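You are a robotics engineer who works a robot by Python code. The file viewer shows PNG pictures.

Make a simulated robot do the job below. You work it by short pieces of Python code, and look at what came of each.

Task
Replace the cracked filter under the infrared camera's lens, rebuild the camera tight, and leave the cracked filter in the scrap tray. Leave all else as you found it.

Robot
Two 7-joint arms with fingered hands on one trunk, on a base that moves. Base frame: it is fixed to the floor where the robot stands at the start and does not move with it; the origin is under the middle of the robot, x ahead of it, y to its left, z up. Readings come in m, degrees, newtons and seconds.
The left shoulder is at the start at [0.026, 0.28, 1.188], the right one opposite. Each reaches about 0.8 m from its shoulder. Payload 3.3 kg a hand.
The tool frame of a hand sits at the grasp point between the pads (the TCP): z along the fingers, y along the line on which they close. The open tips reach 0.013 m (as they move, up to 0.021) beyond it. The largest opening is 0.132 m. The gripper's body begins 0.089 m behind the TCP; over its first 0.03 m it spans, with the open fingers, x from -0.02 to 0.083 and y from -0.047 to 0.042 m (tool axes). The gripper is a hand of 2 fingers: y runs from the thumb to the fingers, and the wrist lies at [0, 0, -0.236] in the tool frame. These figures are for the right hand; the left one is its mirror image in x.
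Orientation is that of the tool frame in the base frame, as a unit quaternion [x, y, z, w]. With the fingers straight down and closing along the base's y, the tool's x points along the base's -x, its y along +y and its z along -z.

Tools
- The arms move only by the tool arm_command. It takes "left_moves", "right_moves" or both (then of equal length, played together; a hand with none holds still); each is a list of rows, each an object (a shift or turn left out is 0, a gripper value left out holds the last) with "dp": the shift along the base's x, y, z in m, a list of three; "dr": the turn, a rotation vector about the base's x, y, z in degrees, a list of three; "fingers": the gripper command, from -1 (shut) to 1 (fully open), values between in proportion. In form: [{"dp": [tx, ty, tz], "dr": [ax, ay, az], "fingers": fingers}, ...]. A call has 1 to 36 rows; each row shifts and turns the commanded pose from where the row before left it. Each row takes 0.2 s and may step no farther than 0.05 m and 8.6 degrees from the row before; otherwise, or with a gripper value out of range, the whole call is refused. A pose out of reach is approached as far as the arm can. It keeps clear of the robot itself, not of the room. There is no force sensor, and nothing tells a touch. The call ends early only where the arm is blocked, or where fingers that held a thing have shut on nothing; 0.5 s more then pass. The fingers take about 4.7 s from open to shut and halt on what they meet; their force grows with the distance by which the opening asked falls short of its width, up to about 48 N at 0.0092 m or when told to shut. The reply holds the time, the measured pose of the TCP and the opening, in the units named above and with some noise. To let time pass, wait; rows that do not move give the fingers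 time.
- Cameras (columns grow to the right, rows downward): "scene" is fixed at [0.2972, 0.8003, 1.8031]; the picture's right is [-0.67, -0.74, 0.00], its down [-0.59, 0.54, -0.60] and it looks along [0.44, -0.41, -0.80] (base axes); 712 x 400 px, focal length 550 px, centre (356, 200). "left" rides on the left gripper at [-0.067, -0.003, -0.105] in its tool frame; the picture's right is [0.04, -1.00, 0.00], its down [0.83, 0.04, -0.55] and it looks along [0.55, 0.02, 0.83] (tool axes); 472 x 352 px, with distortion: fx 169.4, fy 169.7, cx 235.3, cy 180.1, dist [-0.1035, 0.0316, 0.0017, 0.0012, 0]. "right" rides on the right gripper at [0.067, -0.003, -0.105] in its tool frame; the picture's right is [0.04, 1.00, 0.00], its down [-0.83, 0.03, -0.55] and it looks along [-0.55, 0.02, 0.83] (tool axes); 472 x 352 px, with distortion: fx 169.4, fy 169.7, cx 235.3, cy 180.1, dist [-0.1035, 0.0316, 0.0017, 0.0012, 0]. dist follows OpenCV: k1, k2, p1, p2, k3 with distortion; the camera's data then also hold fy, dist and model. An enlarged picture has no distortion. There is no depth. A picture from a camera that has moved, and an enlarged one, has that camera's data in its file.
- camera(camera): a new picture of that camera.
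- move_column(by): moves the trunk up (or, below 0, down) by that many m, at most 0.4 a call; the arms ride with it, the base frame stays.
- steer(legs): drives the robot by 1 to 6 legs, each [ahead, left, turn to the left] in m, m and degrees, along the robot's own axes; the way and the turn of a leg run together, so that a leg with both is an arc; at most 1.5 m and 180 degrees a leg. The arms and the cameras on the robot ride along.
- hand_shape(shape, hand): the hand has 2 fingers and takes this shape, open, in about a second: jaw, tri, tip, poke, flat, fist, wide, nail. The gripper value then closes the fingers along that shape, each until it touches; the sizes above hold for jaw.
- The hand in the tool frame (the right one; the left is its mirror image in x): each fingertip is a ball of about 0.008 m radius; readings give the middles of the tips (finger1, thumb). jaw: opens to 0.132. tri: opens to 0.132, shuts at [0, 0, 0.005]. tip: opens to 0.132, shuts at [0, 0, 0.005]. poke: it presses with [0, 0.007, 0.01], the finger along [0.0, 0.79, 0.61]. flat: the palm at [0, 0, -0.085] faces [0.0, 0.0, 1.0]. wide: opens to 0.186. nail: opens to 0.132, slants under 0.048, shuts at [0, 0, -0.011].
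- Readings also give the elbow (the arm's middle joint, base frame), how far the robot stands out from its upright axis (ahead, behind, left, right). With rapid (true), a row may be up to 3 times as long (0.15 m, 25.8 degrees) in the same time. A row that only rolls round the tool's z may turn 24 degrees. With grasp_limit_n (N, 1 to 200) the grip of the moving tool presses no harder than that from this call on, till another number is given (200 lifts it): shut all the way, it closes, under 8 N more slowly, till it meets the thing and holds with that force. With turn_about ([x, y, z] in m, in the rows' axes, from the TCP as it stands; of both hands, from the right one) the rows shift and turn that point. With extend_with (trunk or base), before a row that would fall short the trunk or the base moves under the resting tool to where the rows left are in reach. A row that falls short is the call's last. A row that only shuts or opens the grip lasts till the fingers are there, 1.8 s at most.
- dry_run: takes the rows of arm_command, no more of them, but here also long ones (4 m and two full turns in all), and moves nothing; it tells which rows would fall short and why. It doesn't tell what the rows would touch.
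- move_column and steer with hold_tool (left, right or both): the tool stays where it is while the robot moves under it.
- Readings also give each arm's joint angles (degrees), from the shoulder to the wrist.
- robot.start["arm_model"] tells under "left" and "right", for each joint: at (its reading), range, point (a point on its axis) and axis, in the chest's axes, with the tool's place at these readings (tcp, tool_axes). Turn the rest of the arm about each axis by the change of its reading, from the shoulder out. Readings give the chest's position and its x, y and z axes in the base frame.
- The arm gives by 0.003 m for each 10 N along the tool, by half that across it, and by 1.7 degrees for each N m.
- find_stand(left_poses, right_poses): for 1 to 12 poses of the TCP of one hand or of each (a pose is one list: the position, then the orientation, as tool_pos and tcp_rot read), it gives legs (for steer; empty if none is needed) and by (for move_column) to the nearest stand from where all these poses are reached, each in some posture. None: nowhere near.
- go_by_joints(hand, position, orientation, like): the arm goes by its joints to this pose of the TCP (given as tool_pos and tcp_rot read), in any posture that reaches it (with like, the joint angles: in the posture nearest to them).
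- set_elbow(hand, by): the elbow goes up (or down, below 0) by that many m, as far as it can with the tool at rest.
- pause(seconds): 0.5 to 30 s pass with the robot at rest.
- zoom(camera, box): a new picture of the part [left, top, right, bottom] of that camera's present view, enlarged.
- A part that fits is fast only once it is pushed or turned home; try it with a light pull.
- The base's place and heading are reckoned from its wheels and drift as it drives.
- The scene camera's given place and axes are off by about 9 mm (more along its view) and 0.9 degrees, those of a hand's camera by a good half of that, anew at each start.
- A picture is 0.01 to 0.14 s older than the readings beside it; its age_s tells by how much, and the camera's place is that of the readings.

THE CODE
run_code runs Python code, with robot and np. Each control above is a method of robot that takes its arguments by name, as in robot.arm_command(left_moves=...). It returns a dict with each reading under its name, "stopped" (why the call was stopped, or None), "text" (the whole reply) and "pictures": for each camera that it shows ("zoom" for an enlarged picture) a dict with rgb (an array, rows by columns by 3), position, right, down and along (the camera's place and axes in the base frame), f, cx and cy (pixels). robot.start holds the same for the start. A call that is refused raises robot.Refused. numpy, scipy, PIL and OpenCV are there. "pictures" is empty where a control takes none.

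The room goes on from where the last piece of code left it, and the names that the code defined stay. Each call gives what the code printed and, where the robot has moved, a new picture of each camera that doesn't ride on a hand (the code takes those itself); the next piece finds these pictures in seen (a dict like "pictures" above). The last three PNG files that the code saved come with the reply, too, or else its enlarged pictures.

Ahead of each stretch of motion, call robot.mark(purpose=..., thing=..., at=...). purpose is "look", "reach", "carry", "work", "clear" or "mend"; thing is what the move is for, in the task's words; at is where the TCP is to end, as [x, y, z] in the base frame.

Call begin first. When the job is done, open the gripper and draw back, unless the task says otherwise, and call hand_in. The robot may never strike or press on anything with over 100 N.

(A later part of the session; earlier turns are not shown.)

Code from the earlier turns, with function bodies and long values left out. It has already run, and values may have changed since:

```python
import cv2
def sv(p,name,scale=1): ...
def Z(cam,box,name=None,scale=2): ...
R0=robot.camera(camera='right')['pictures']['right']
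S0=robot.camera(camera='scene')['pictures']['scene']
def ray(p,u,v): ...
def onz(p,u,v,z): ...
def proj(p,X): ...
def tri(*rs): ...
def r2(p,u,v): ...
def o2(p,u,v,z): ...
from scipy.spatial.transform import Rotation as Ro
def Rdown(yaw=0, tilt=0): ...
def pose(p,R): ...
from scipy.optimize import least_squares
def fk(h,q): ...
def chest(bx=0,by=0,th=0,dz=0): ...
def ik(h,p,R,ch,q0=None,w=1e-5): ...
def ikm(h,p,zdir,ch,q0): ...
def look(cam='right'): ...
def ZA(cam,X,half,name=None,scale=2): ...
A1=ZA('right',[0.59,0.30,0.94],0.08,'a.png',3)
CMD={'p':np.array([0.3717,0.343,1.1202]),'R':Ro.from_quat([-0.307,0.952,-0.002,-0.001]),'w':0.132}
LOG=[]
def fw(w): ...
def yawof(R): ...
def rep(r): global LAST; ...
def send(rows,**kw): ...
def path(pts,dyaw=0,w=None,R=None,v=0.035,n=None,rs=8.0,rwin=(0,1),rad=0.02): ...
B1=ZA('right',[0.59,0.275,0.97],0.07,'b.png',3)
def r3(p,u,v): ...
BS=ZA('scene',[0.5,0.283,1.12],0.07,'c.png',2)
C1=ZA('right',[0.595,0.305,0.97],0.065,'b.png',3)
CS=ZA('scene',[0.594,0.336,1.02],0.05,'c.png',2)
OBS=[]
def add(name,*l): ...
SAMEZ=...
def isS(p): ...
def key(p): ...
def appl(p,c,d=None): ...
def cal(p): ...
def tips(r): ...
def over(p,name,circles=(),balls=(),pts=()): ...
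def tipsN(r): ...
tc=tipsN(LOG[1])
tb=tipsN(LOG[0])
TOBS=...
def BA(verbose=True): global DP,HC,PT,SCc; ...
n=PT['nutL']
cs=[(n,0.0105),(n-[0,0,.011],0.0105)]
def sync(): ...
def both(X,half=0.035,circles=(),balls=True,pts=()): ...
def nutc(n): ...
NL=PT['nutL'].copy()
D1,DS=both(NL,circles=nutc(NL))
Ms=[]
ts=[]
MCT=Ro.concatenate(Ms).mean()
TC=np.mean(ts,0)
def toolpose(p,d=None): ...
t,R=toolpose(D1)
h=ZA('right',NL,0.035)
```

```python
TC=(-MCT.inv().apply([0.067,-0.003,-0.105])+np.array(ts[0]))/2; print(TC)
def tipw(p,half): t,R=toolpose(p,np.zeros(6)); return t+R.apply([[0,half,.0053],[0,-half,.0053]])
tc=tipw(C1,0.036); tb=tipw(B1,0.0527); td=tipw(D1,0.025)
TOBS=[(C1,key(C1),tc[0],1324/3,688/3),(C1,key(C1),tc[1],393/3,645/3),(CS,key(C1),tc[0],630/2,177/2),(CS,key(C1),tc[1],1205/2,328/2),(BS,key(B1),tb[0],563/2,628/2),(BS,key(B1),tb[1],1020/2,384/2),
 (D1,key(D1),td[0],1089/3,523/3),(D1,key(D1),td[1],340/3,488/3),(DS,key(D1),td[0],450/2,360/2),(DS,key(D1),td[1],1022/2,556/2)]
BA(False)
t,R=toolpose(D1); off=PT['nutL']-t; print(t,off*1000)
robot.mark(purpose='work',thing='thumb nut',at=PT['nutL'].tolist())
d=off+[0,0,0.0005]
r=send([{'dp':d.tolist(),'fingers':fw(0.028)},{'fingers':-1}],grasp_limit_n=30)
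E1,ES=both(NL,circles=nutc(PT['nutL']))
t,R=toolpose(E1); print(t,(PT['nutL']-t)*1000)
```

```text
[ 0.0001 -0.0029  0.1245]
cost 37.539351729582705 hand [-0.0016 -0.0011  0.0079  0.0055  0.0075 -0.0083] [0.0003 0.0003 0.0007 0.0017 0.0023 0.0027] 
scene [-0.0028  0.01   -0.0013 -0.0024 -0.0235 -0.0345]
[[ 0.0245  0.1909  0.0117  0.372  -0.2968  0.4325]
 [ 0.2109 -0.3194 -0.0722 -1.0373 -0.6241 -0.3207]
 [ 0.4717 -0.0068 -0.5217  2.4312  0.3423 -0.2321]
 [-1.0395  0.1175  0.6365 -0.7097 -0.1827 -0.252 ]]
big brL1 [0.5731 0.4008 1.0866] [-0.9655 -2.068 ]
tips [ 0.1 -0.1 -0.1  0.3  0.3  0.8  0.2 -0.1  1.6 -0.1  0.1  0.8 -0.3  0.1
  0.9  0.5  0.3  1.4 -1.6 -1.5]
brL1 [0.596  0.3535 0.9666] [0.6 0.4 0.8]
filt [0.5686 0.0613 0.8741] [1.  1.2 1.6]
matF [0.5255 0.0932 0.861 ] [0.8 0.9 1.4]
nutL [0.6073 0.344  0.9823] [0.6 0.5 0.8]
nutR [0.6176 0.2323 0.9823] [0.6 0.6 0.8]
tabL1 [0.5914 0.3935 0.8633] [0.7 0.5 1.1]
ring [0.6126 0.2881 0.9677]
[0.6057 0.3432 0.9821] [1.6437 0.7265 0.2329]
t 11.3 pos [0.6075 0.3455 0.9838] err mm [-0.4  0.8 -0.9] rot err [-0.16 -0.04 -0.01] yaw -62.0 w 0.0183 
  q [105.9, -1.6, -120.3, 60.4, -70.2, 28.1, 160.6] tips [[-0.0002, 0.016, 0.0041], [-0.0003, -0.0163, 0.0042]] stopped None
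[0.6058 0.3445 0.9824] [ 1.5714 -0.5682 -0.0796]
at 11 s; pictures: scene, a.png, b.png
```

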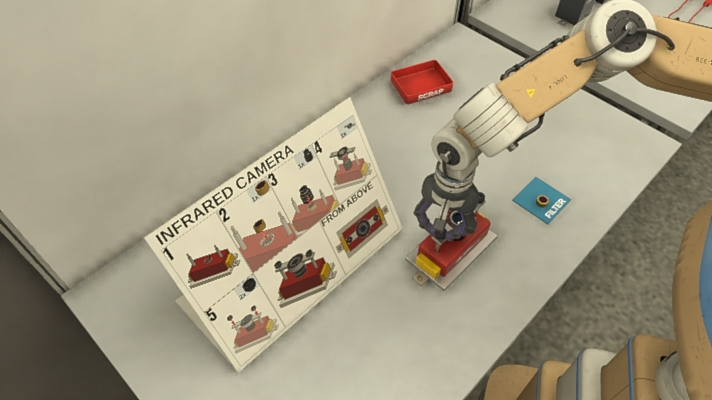

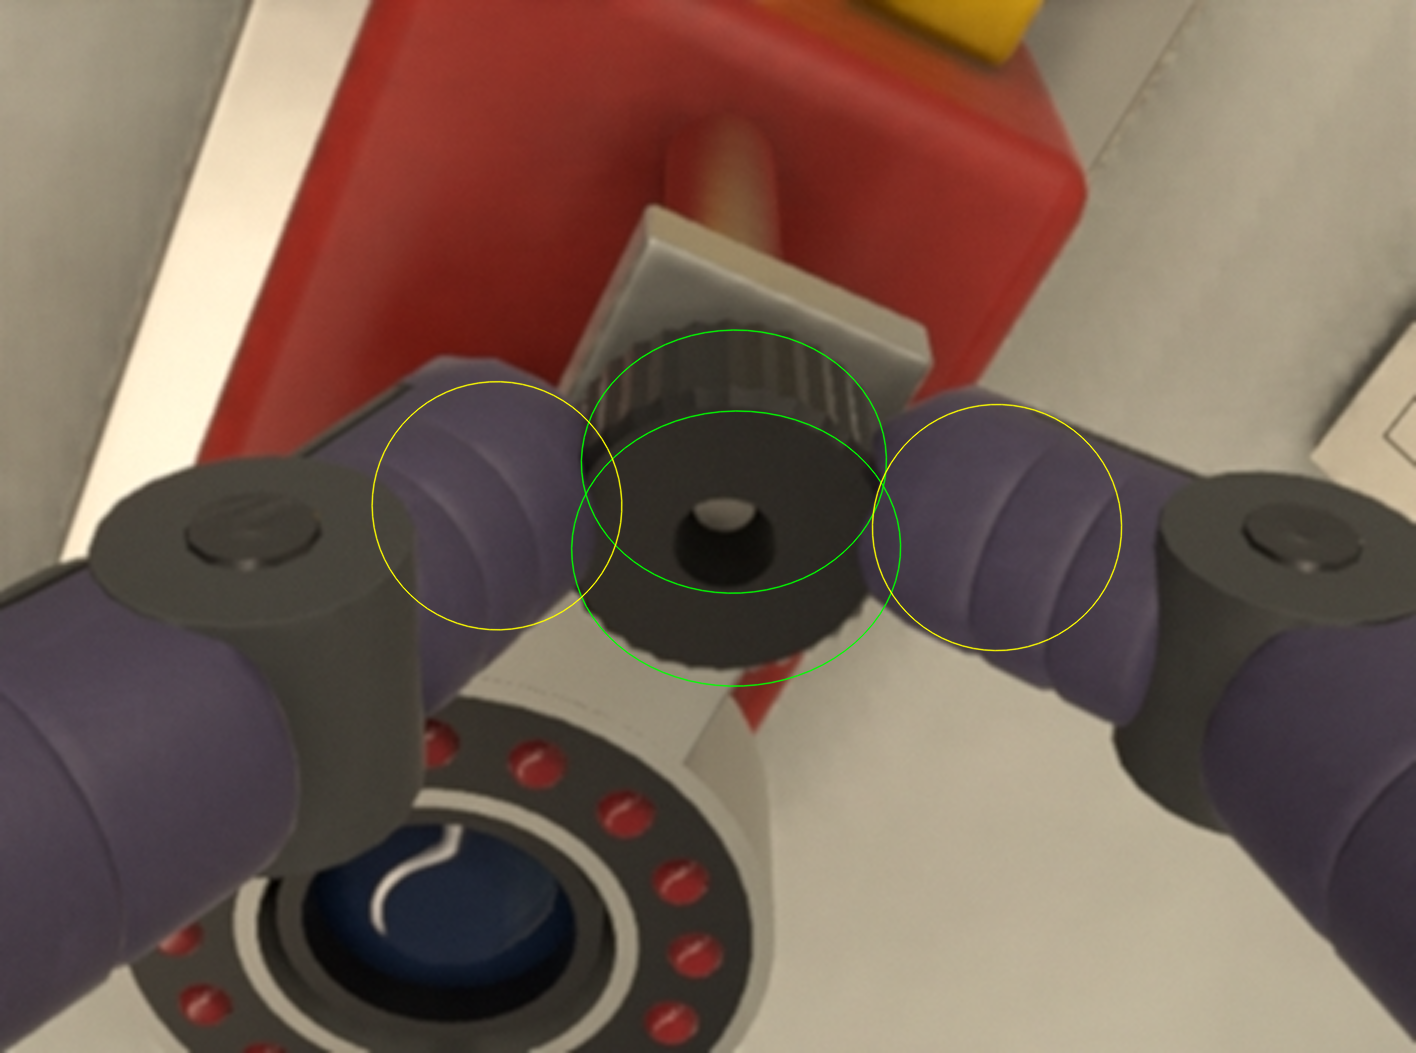

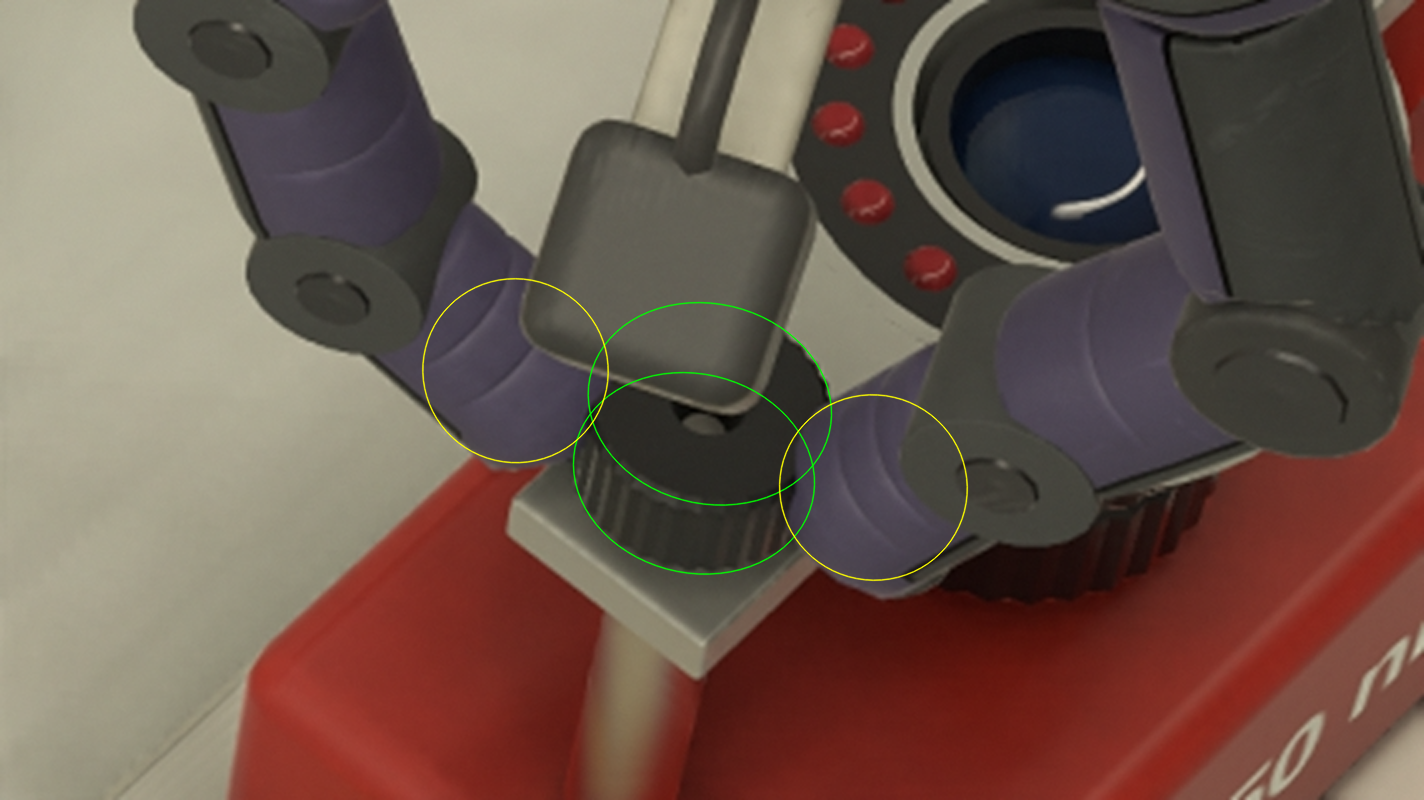

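```python
def roll(deg,dz=0,step=20):
    n=int(np.ceil(abs(deg)/step)); return [{'dp':[0,0,dz/n],'dr':[0,0,deg/n]} for _ in range(n)]
try: r=send(roll(160,0.0006))
except robot.Refused as e: print(e); r=send(roll(160,0))
F1,FS=both(NL,circles=nutc(PT['nutL']),balls=False)
F2=ZA('right',[0.61,0.32,0.96],0.06,'c.png',3)
```

```text
t 13.4 pos [0.6073 0.343  0.9837] err mm [-0.6 -1.7 -1.6] rot err [-0.35  0.3   0.44] yaw 98.4 w 0.0179 
  q [110.5, -3.2, -131.0, 64.8, -58.7, 35.3, 8.0] tips [[-0.0002, 0.016, 0.0041], [-0.0002, -0.0152, 0.0049]] stopped None
at 13 s; pictures: scene, a.png, b.png, c.png
```

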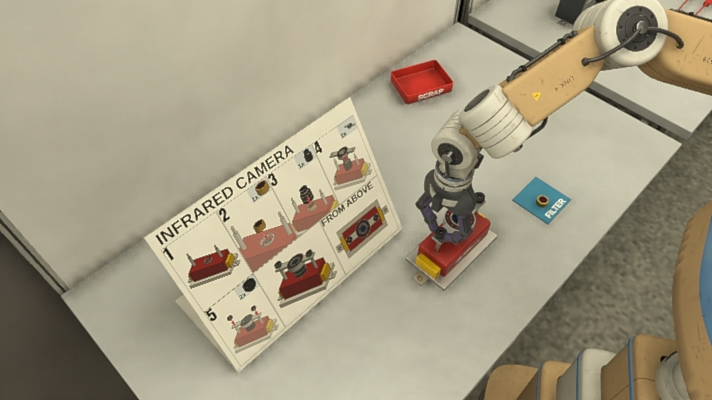

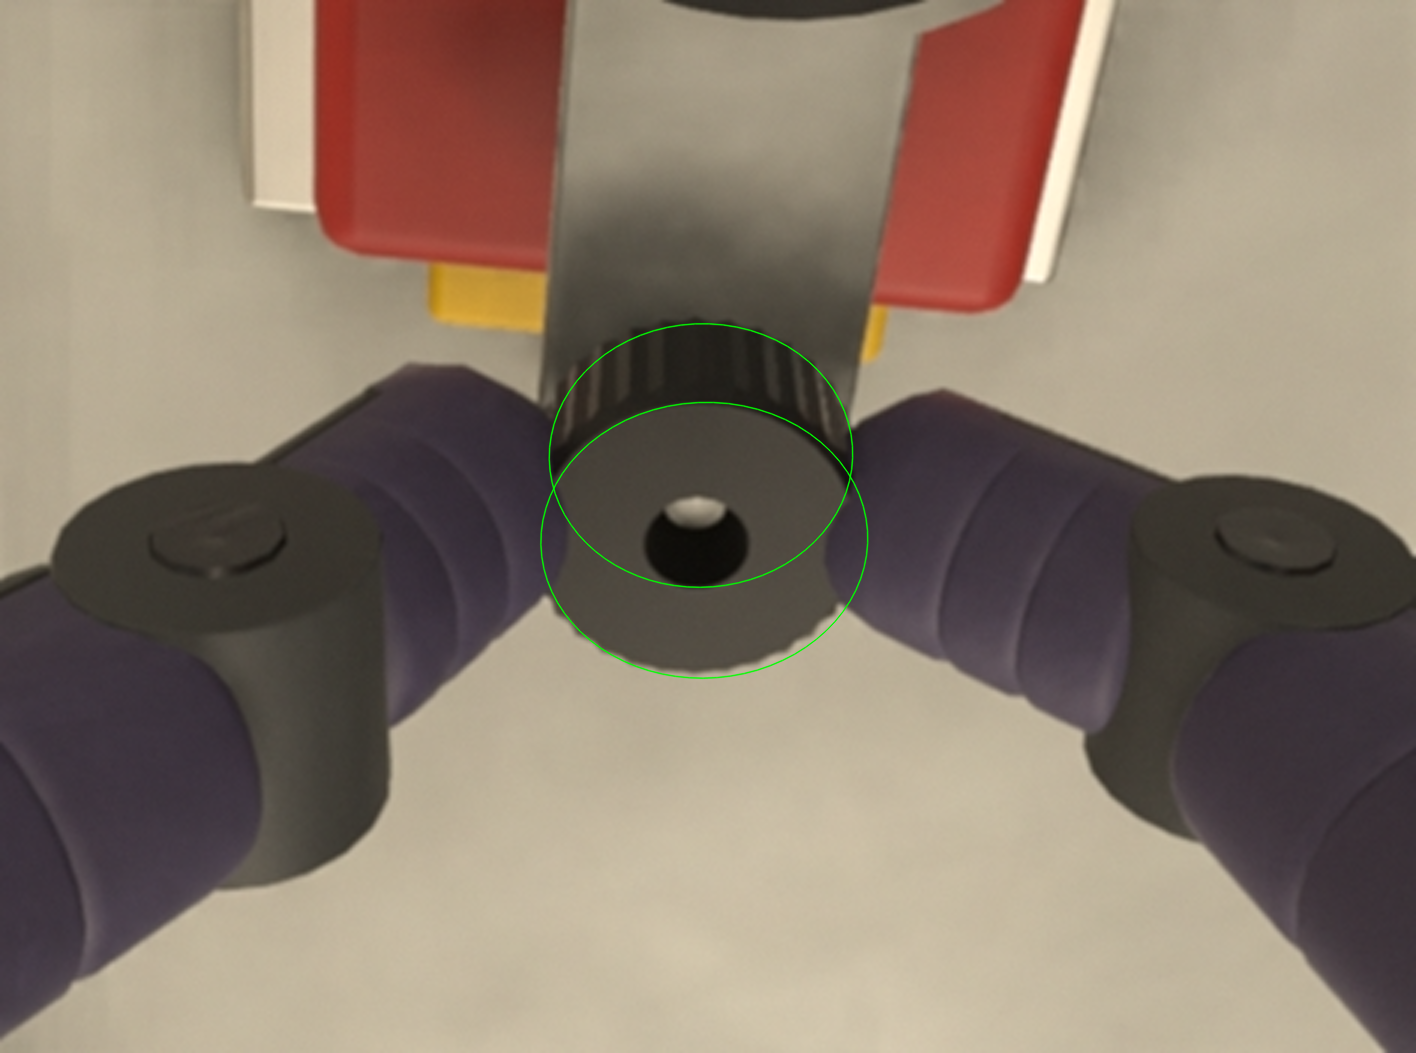

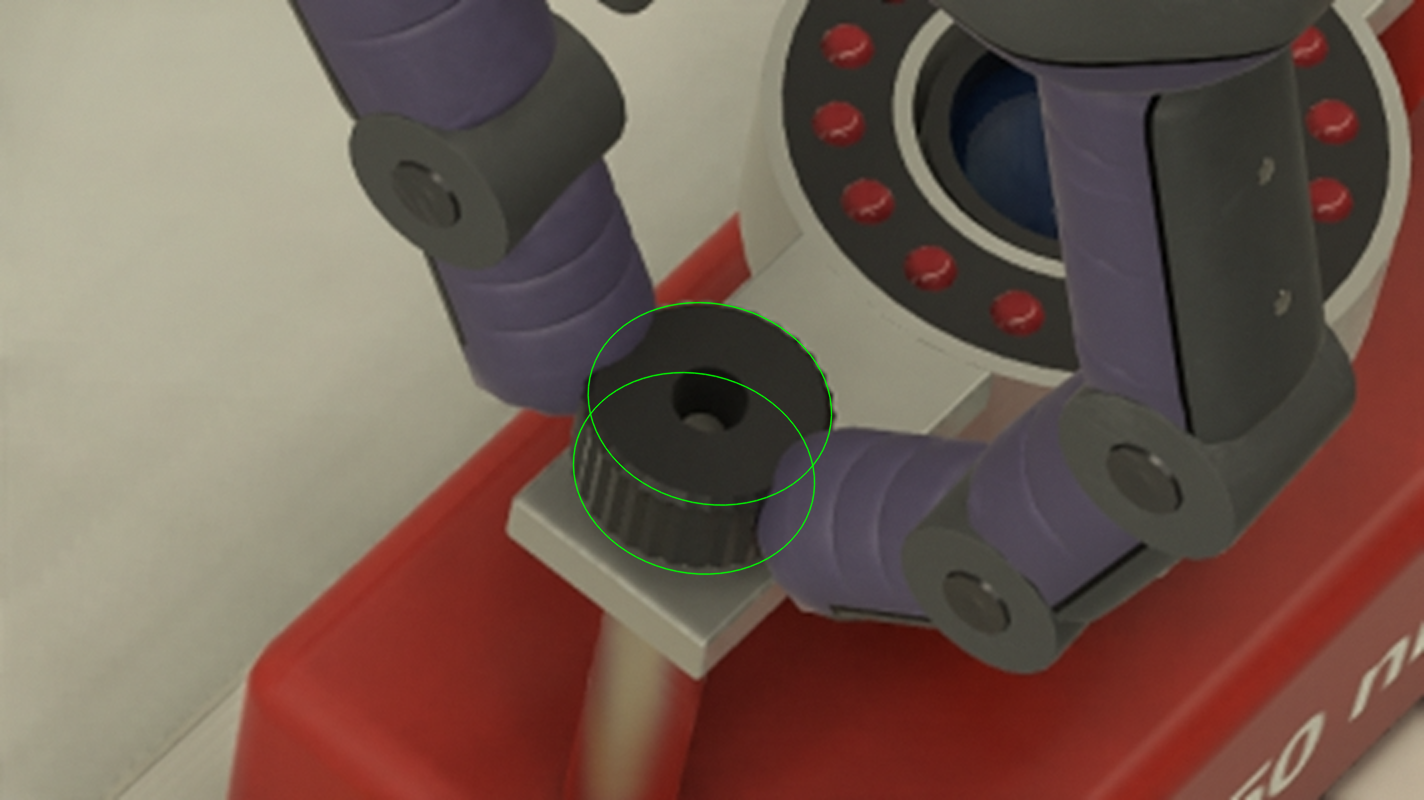

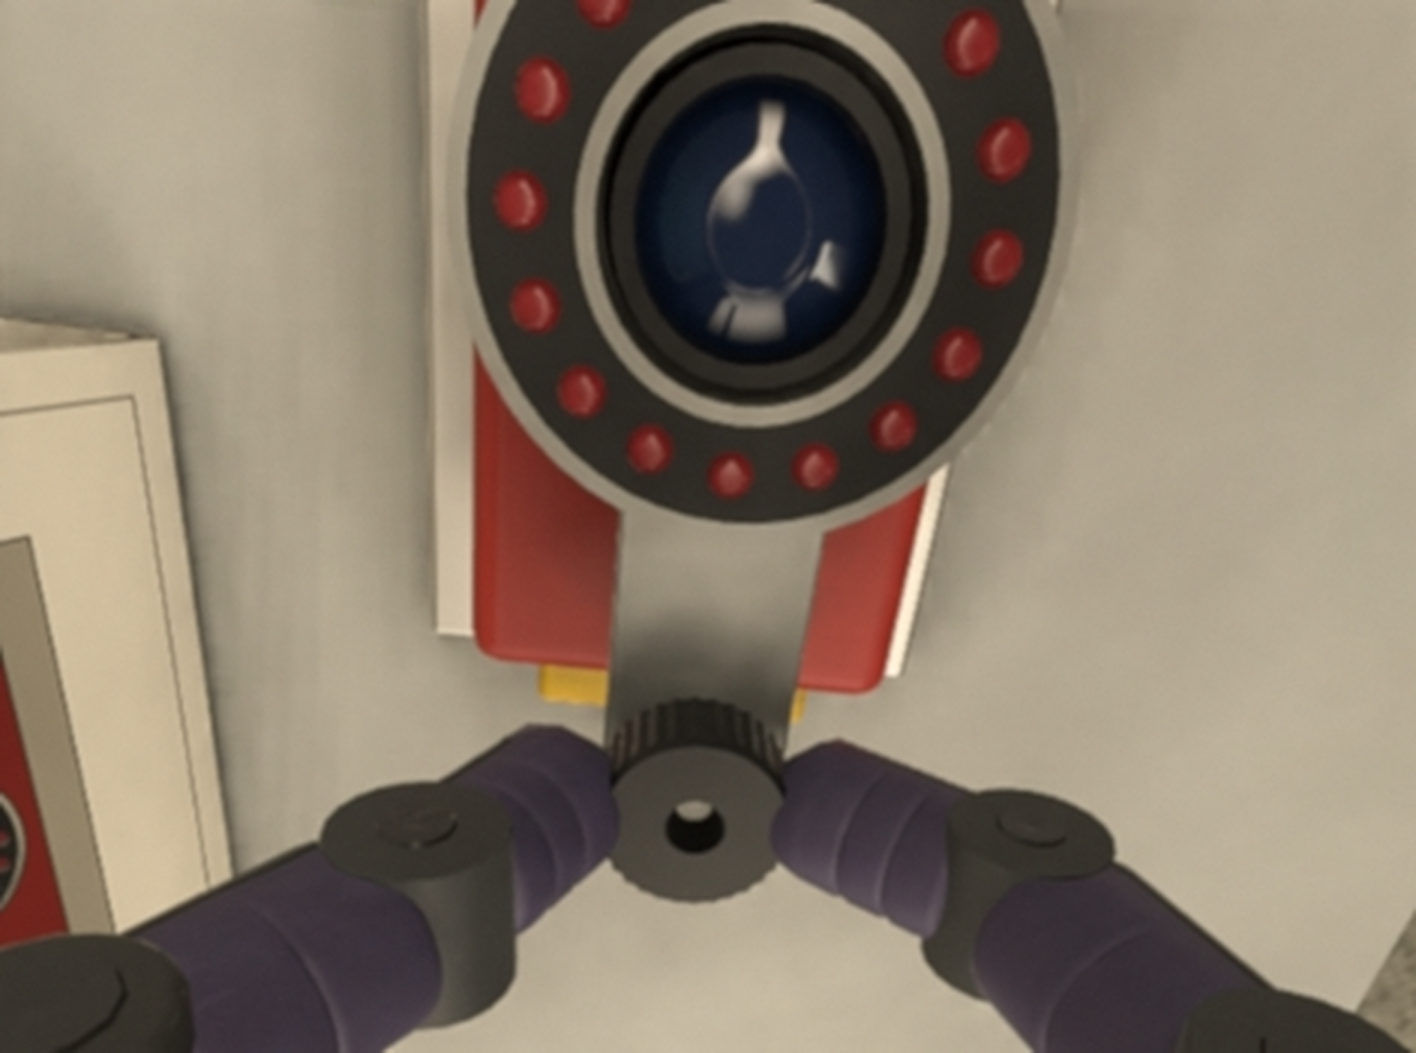

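```python
r=send(roll(170,0.0008,step=22))
G1,GS=both(NL,circles=nutc(PT['nutL']),balls=False)
G2=ZA('right',[0.61,0.32,0.96],0.06,'c.png',3)
```

```text
t 15.4 pos [0.606  0.3444 0.9846] err mm [-1.9 -0.3 -1.5] rot err [-0.33 -0.16  0.38] yaw -91.6 w 0.0179 
  q [113.1, -4.6, -136.7, 67.7, -51.2, 37.9, -156.4] tips [[0.0003, 0.0156, 0.0042], [-0.0002, -0.0152, 0.0049]] stopped None
at 15 s; pictures: scene, a.png, b.png, c.png
```

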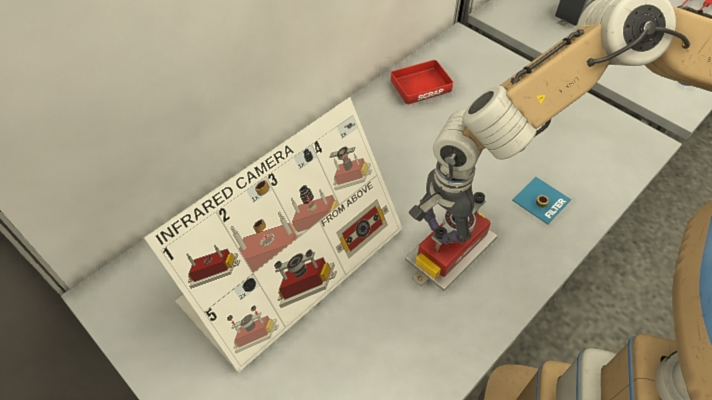

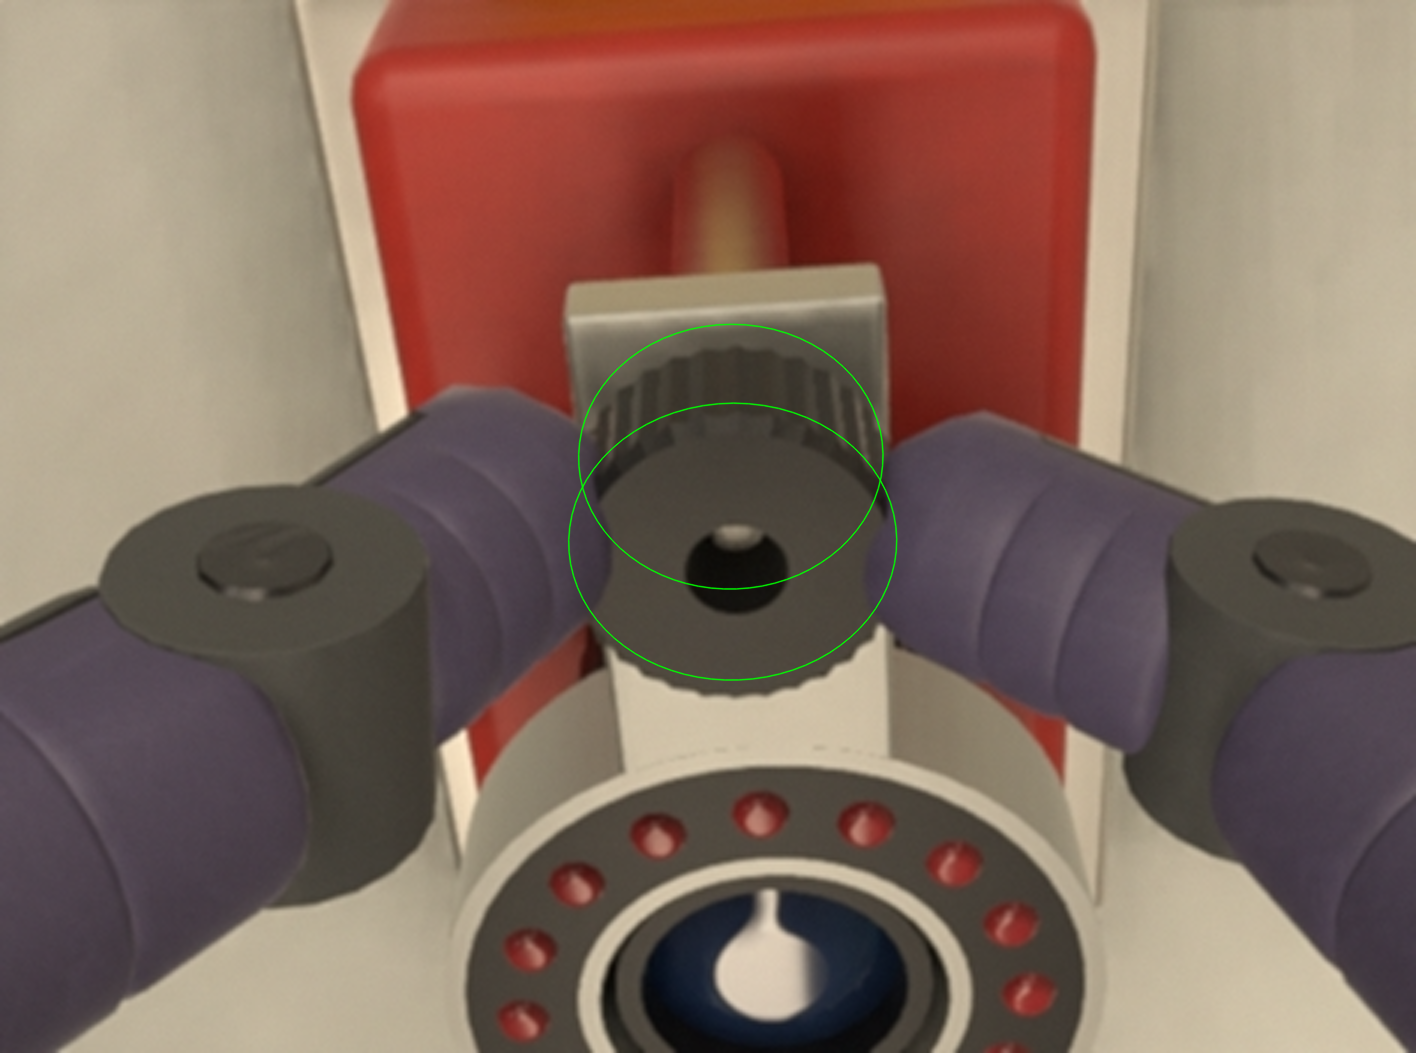

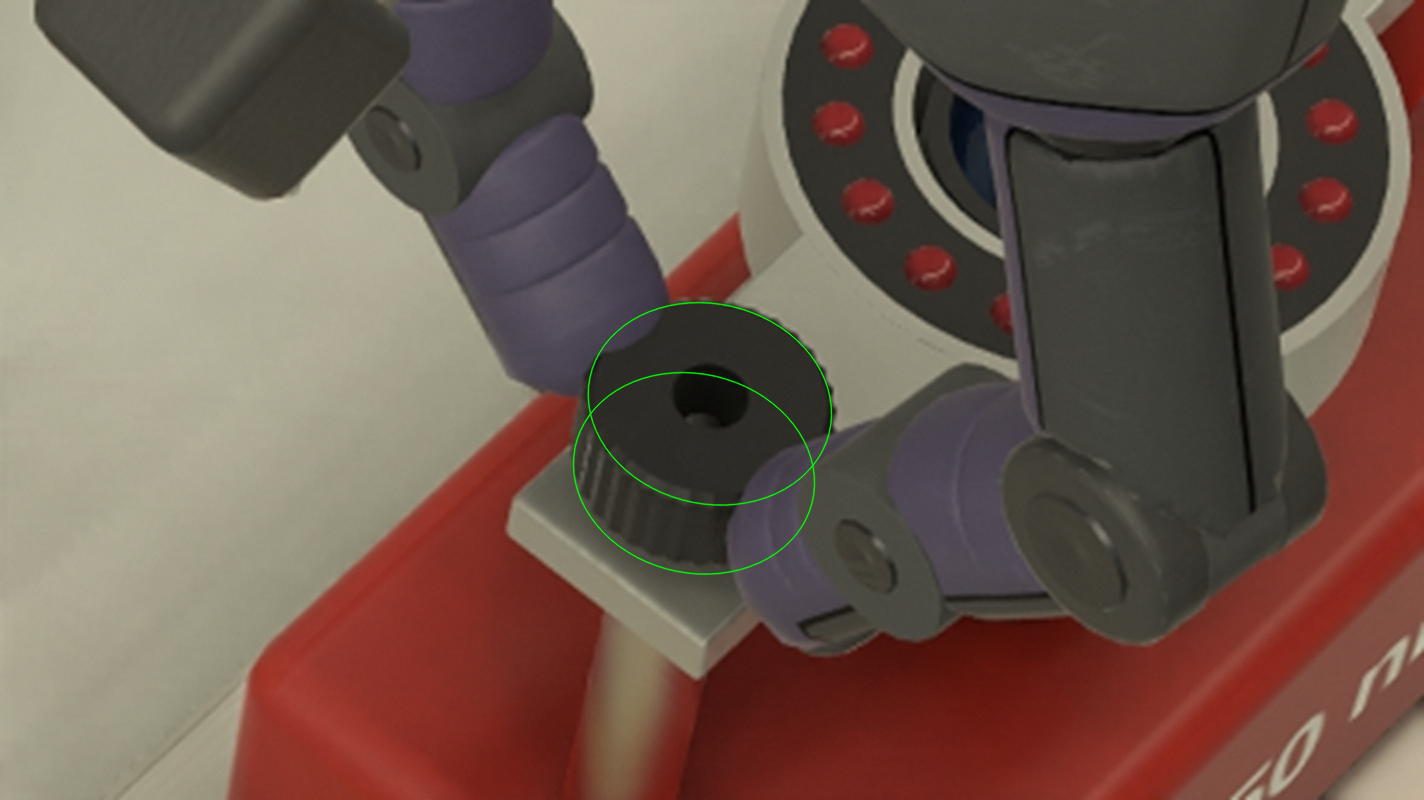

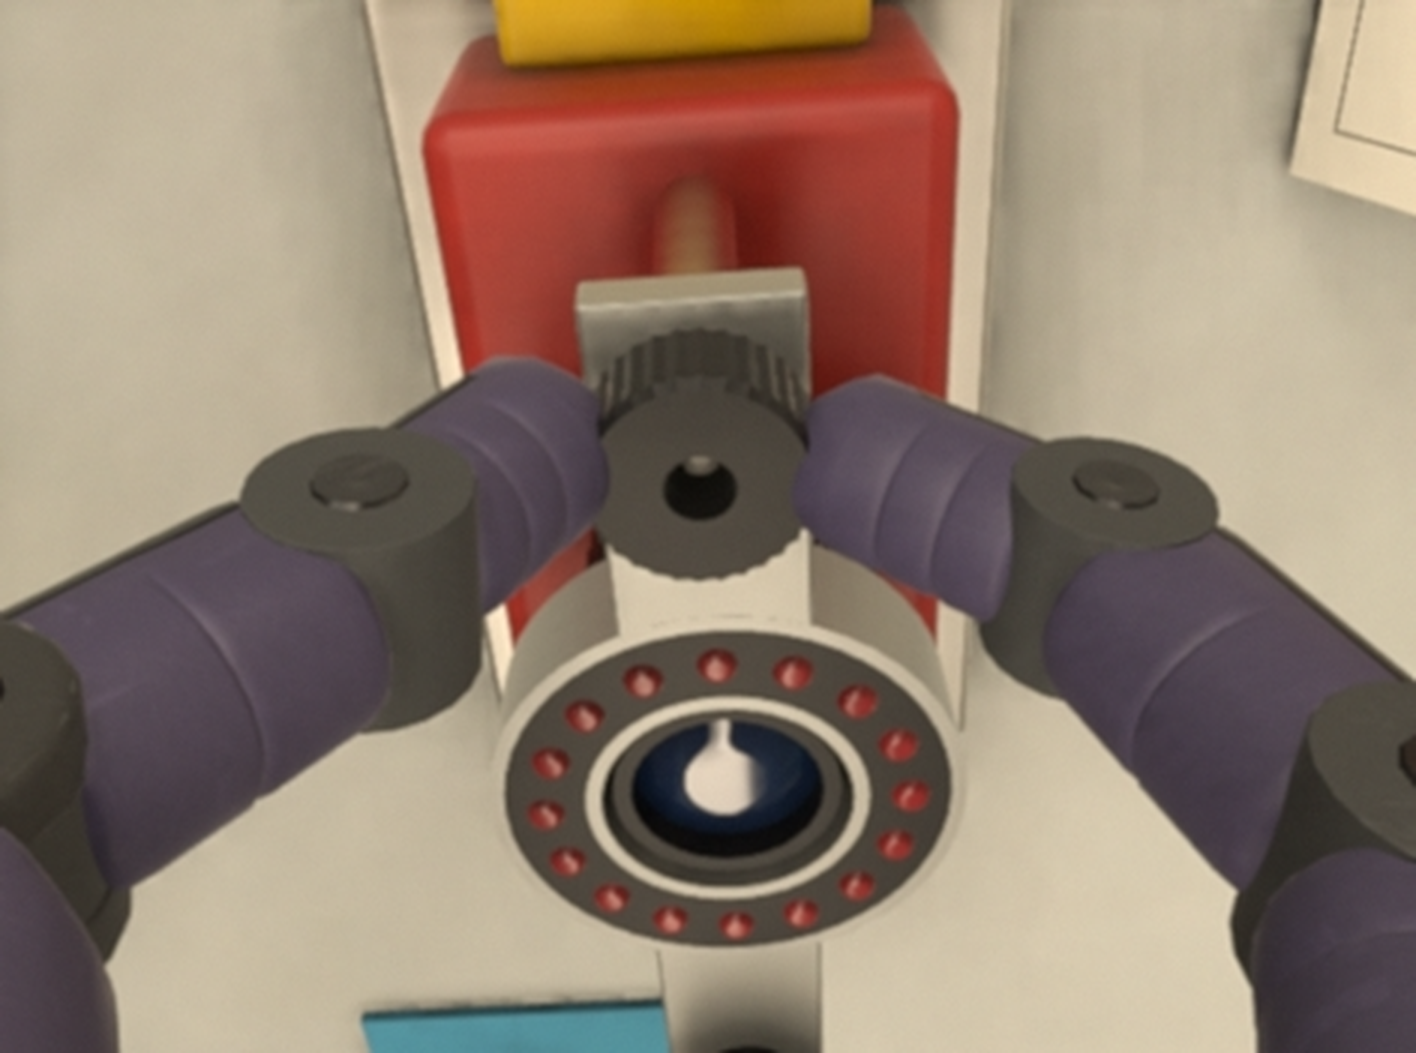

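```python
add('led0',(F2,731,475),(G2,717,665)); add('led2',(F2,893,425),(G2,585,716)); add('led14',(F2,581,391),(G2,857,702))
add('led4',(F2,998,258),(G2,545,815)); add('led12',(F2,521,201),(G2,911,796)); add('led6',(F2,971,43),(G2,611,898)); add('led8',(G2,736,925)); add('led10',(G2,856,886))
add('brd',(F2,157,340),(G2,1291,175)); add('brdi',(F2,133,396),(G2,1336,131)); add('plL2',(F2,438,633)); add('plL1',(F2,899,676)); add('matF',(G2,363,1017))
add('brL1',(G1,569,321)); add('brL2',(G1,883,298))
import inspect
SIGP=0.0008
def BA(verbose=True):
    global HC,SCc,PT,DP
    names=sorted({o[0] for o in OBS}); keys=[k for k in dict.fromkeys(key(o[1]) for o in OBS) if k!='S']
    X0=[tri(*[ray(cal(p),u,v) for n,p,u,v in OBS if n==m])[0] for m in names]
    pics={id(o[1]):o[1] for o in OBS}; pics.update({id(o[0]):o[0] for o in TOBS})
    nk=len(keys)
    def f(x):
        hc,sc=x[:6],x[6:12]; D=x[12:12+6*nk].reshape(-1,6); X=x[12+6*nk:].reshape(-1,3)
        Q={i:(appl(p,sc) if isS(p) else appl(p,hc,D[keys.index(key(p))])) for i,p in pics.items()}
        r=[(proj(Q[id(p)],X[names.index(n)])-[u,v])/(2.5 if n[0] in 'tP' and n[:3]!='tab' else 0.7) for n,p,u,v in OBS]
        for p,k,t,u,v in TOBS:
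            d=D[keys.index(k)]; o=np.array(k); t=o+d[:3]+Ro.from_rotvec(d[3:]).apply(t-o)
            r.append((proj(Q[id(p)],t)-[u,v])/3.0)
        r+=[hc/np.r_[[.004]*3,[.008]*3],sc/np.r_[[.03]*3,[.04]*3],(D/np.r_[[SIGP]*3,[.002]*3]).ravel()]
        for g in SAMEZ:
            z=np.array([X[names.index(n)][2] for n in g]); r.append((z-z.mean())/0.0002)
        return np.concatenate(r)
    s=least_squares(f,np.r_[HC,SCc,np.zeros(6*nk),np.ravel(X0)],x_scale=0.001,loss='soft_l1',f_scale=2,max_nfev=15)
    sd=np.sqrt(np.diag(np.linalg.inv(s.jac.T@s.jac)))
    HC,SCc=s.x[:6],s.x[6:12]; DP=dict(zip(keys,s.x[12:12+6*nk].reshape(-1,6))); PT=dict(zip(names,s.x[12+6*nk:].reshape(-1,3)))
    print('cost',s.cost,'hand',HC,sd[:6],'\nscene',SCc); print((np.array(list(DP.values()))*1000).round(1))
    for i,o in enumerate(OBS):
        if np.linalg.norm(s.fun[2*i:2*i+2])>2.5: print('big',o[0],np.array(key(o[1])),s.fun[2*i:2*i+2])
    print('tips',s.fun[2*len(OBS):2*len(OBS)+2*len(TOBS)].round(1))
    for n,e in zip(names,sd[12+6*nk:].reshape(-1,3)):
        if verbose is True or n in(verbose or ())or n in('nutL','nutR','filt','matF','brL1','tabL1'): print(n,PT[n],(e*1000).round(1))
    print('ring',np.mean([PT['led%d'%i] for i in range(0,16,2)],0))
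BA(False)
for p in (D1,F2,G2): t,R=toolpose(p); print(t,R.apply([0,0,1]))
def intool(p,u,v,zt):
    q=appl(p,HC); t,R=toolpose(p,np.zeros(6)); o,d=r3(q,u,v); o=R.inv().apply(o-t); d=R.inv().apply(d)
    return (o+d*(zt-o[2])/d[2])*1000
print(intool(E1,725,544,0.001),intool(F1,697,542,0.001),intool(G1,737,570,0.001))
def holez(s,n):
    """height of the nut's top from its dark hole in a scene zoom"""
    q=cal(s); u,v=proj(q,n); g=cv2.GaussianBlur(s['rgb'].astype(float).mean(2),(0,0),0.8)
    a=np.linspace(0,2*np.pi,60,endpoint=False)[:,None]; e=np.cos(a)*[1,0,0]+np.sin(a)*[0,1,0]
    from scipy.ndimage import map_coordinates as mc
    best=[]
    for dz in np.arange(-0.003,0.016,0.0001):
        c=n+[0,0,dz]; i=proj(q,c+0.0029*e)-.5; o=proj(q,c+0.0038*e)-.5
        best.append((np.clip(mc(g,o.T[::-1],order=1)-mc(g,i.T[::-1],order=1),0,20).mean(),dz))
    return max(best)
NL=PT['nutL'].copy(); NR=PT['nutR'].copy()
print([holez(s,NL) for s in (CS,FS,GS)])
```

```text
cost 33.906982370590484 hand [-0.0014 -0.0011  0.0082  0.0053  0.0054 -0.0061] [0.0004 0.0003 0.0008 0.0015 0.0024 0.0032] 
scene [-0.004   0.0095 -0.0004 -0.002  -0.0217 -0.0317]
[[ 0.2  0.4 -0.   0.3 -0.4 -0.1]
 [ 0.2 -0.6 -0.  -0.7 -0.8 -0.7]
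 [ 0.6 -0.5 -0.4  2.7 -0.1 -0.6]
 [-1.  -0.1  1.1 -1.7 -0.7 -0.3]
 [-0.2  0.3 -0.7 -0.3  0.1  1. ]
 [ 0.1  0.6  0.2  0.7  0.8  0.4]]
tips [ 0.2 -0.2 -0.2  0.3  0.1  0.7  0.2 -0.1  1.2  0.   0.   0.4 -0.1 -0.1
  0.5  0.4  0.1  1.1 -1.  -1. ]
brL1 [0.5962 0.3529 0.9667] [0.5 0.4 0.8]
filt [0.568  0.0609 0.8743] [1.2 1.3 1.5]
matF [0.525  0.093  0.8611] [1.  1.  1.3]
nutL [0.6076 0.3433 0.9823] [0.5 0.5 0.8]
nutR [0.6175 0.2316 0.9823] [0.6 0.6 0.8]
tabL1 [0.5918 0.3928 0.8633] [0.6 0.5 1.2]
ring [0.6126 0.2874 0.9677]
[0.6057 0.3429 0.9826] [ 0.0007 -0.0047 -1.    ]
[0.6086 0.3428 0.984 ] [-0.0039 -0.0042 -1.    ]
[0.6073 0.3444 0.9844] [ 0.0026 -0.0068 -1.    ]
[-1.0359  0.4238  1.    ] [-0.4258  0.8253  1.    ] [-0.8923  0.4695  1.    ]
[(np.float64(15.768275578803408), np.float64(0.0005999999999999938)), (np.float64(16.56035428779956), np.float64(0.0008999999999999933)), (np.float64(18.39054323984066), np.float64(0.0014999999999999918))]
at 15 s; pictures: none, as the robot has not moved
```

```python
def regrip(deg,dz=0,w=0.030,dxy=(0,0)):
    n=int(np.ceil(abs(deg)/23.8))
    return [{'fingers':fw(w)}]+[{'dp':[dxy[0]/n,dxy[1]/n,dz/n],'dr':[0,0,deg/n]} for _ in range(n)]+[{'fingers':-1}]
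def SZ(X,half=0.035):
    u,v=proj(cal(S0),X); hh=max(half*550/1.0,17); return Z('scene',[int(u-hh*1.78),int(v-hh),int(u+hh*1.78),int(v+hh)])
r=send(regrip(-330,-0.0006)+roll(330,0.0026,step=22))
h,s=both(NL,circles=nutc(NL),balls=False); print(holez(s,NL),toolpose(h)[0])
```

```text
t 24.0 pos [0.6074 0.3462 0.9873] err mm [-0.5  1.5 -0.8] rot err [-0.25 -0.24  0.38] yaw -91.6 w 0.0179 
  q [113.5, -4.4, -136.2, 67.9, -51.8, 37.7, -156.5] tips [[0.0003, 0.0156, 0.0042], [0.0005, -0.0158, 0.0034]] stopped None
(np.float64(20.0), np.float64(0.0022999999999999904)) [0.6071 0.3448 0.9864]
at 24 s; pictures: scene, a.png, b.png
```

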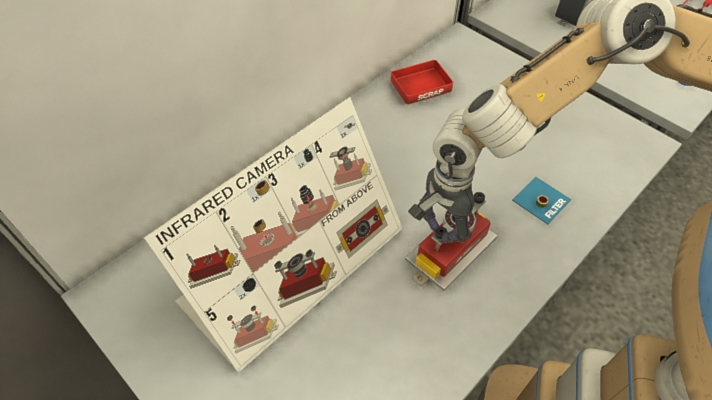

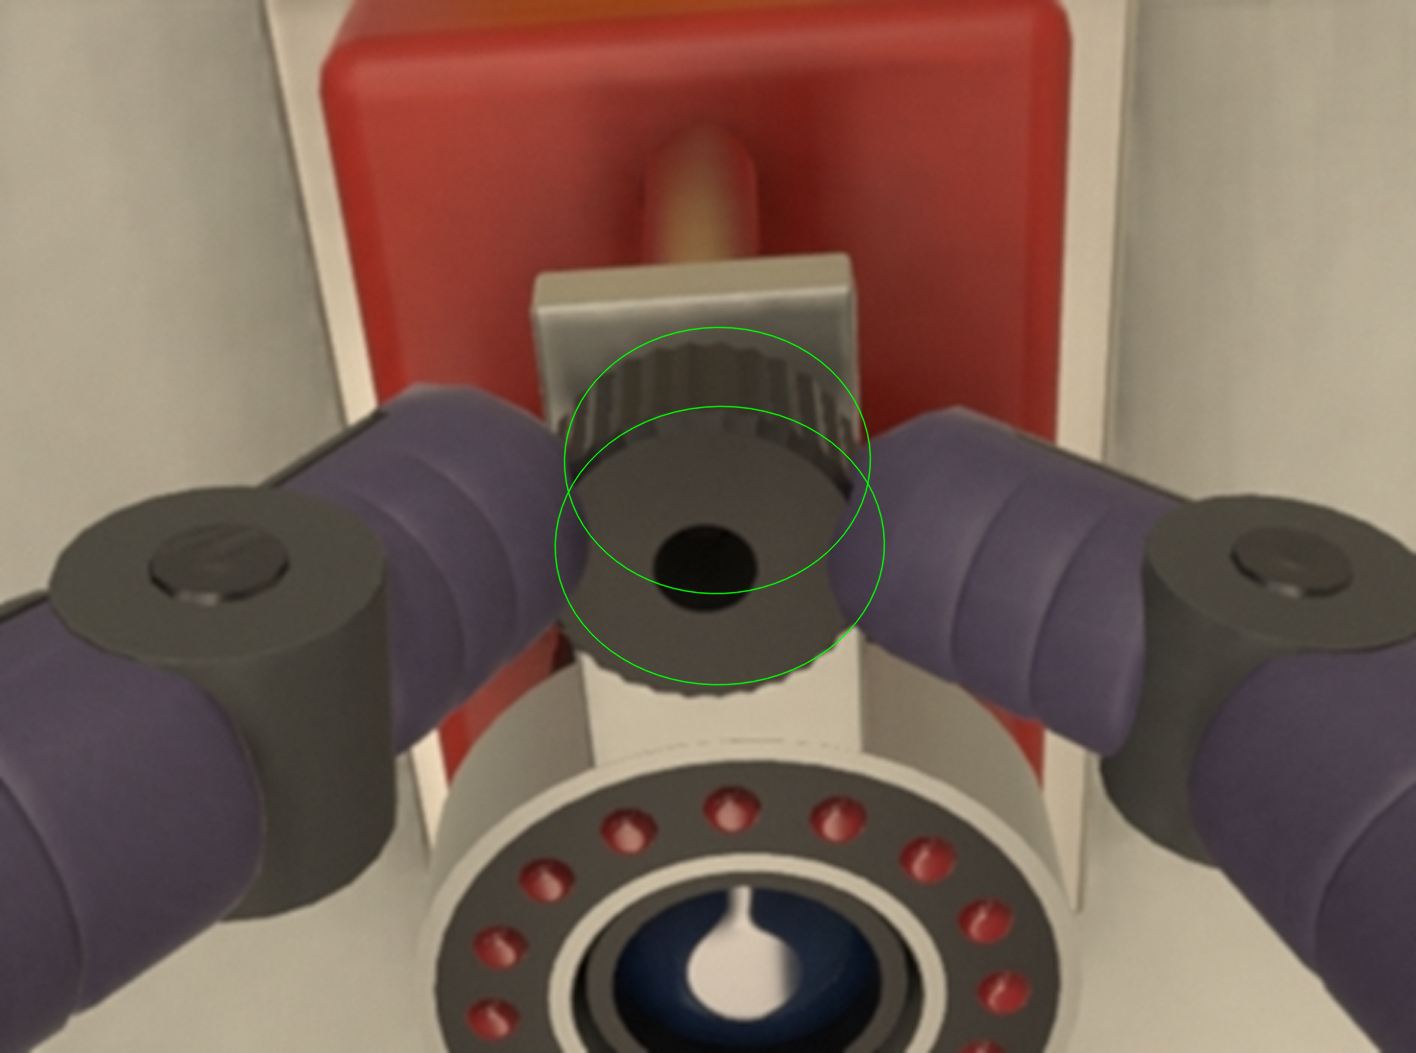

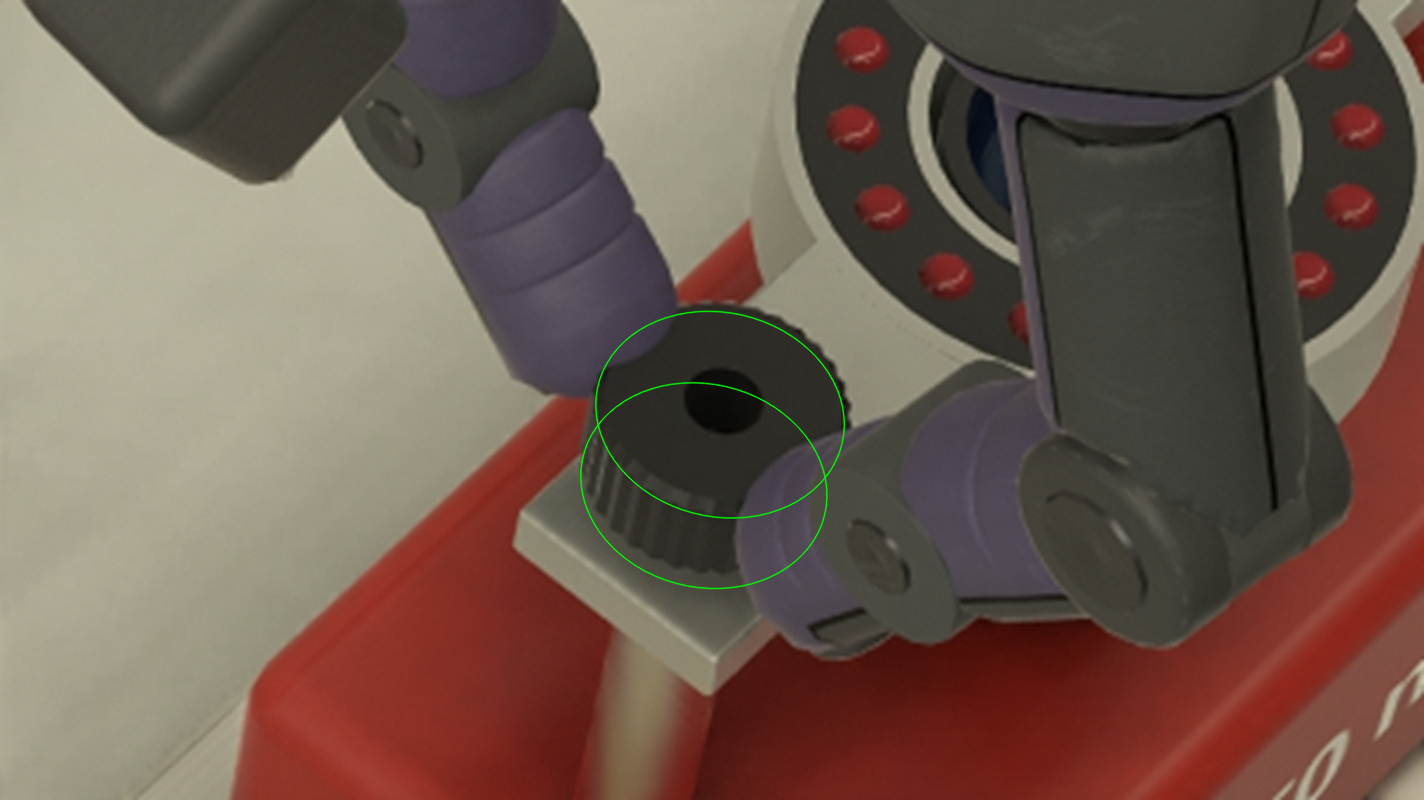

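```python
from scipy.ndimage import map_coordinates as mc
def holez(s,n):
    q=cal(s); g=cv2.GaussianBlur(s['rgb'].astype(float).mean(2),(0,0),1.0)
    a=np.linspace(0,2*np.pi,60,endpoint=False)[:,None]; e=np.cos(a)*[1,0,0]+np.sin(a)*[0,1,0]
    best=[]
    for dz in np.arange(-0.003,0.020,0.00005):
        c=n+[0,0,dz]; i=proj(q,c+0.0031*e)-.5; o=proj(q,c+0.0035*e)-.5
        best.append((np.clip(mc(g,o.T[::-1],order=1)-mc(g,i.T[::-1],order=1),0,30).mean(),dz))
    b=max(best); return round(float(b[0]),1),round(float(b[1])*1000,2)
print([holez(x,NL) for x in (CS,FS,GS,s)])
r=send(regrip(-330,-0.0017)+roll(330,0.0028,step=22))
h,s=both(NL,circles=nutc(NL),balls=False); print(holez(s,NL),toolpose(h)[0])
```

```text
[(9.3, 0.35), (11.2, 0.65), (14.1, 1.1), (17.6, 2.0)]
t 32.7 pos [0.608  0.3439 0.9895] err mm [ 0.1 -0.8  0.3] rot err [-0.16  0.16  0.06] yaw -91.9 w 0.0173 
  q [114.1, -4.4, -137.2, 68.4, -50.3, 38.7, -155.5] tips [[-0.0003, 0.0146, 0.0049], [0.0005, -0.0158, 0.0034]] stopped None
(19.4, 2.9) [0.6086 0.3428 0.9884]
at 33 s; pictures: scene, a.png, b.png
```

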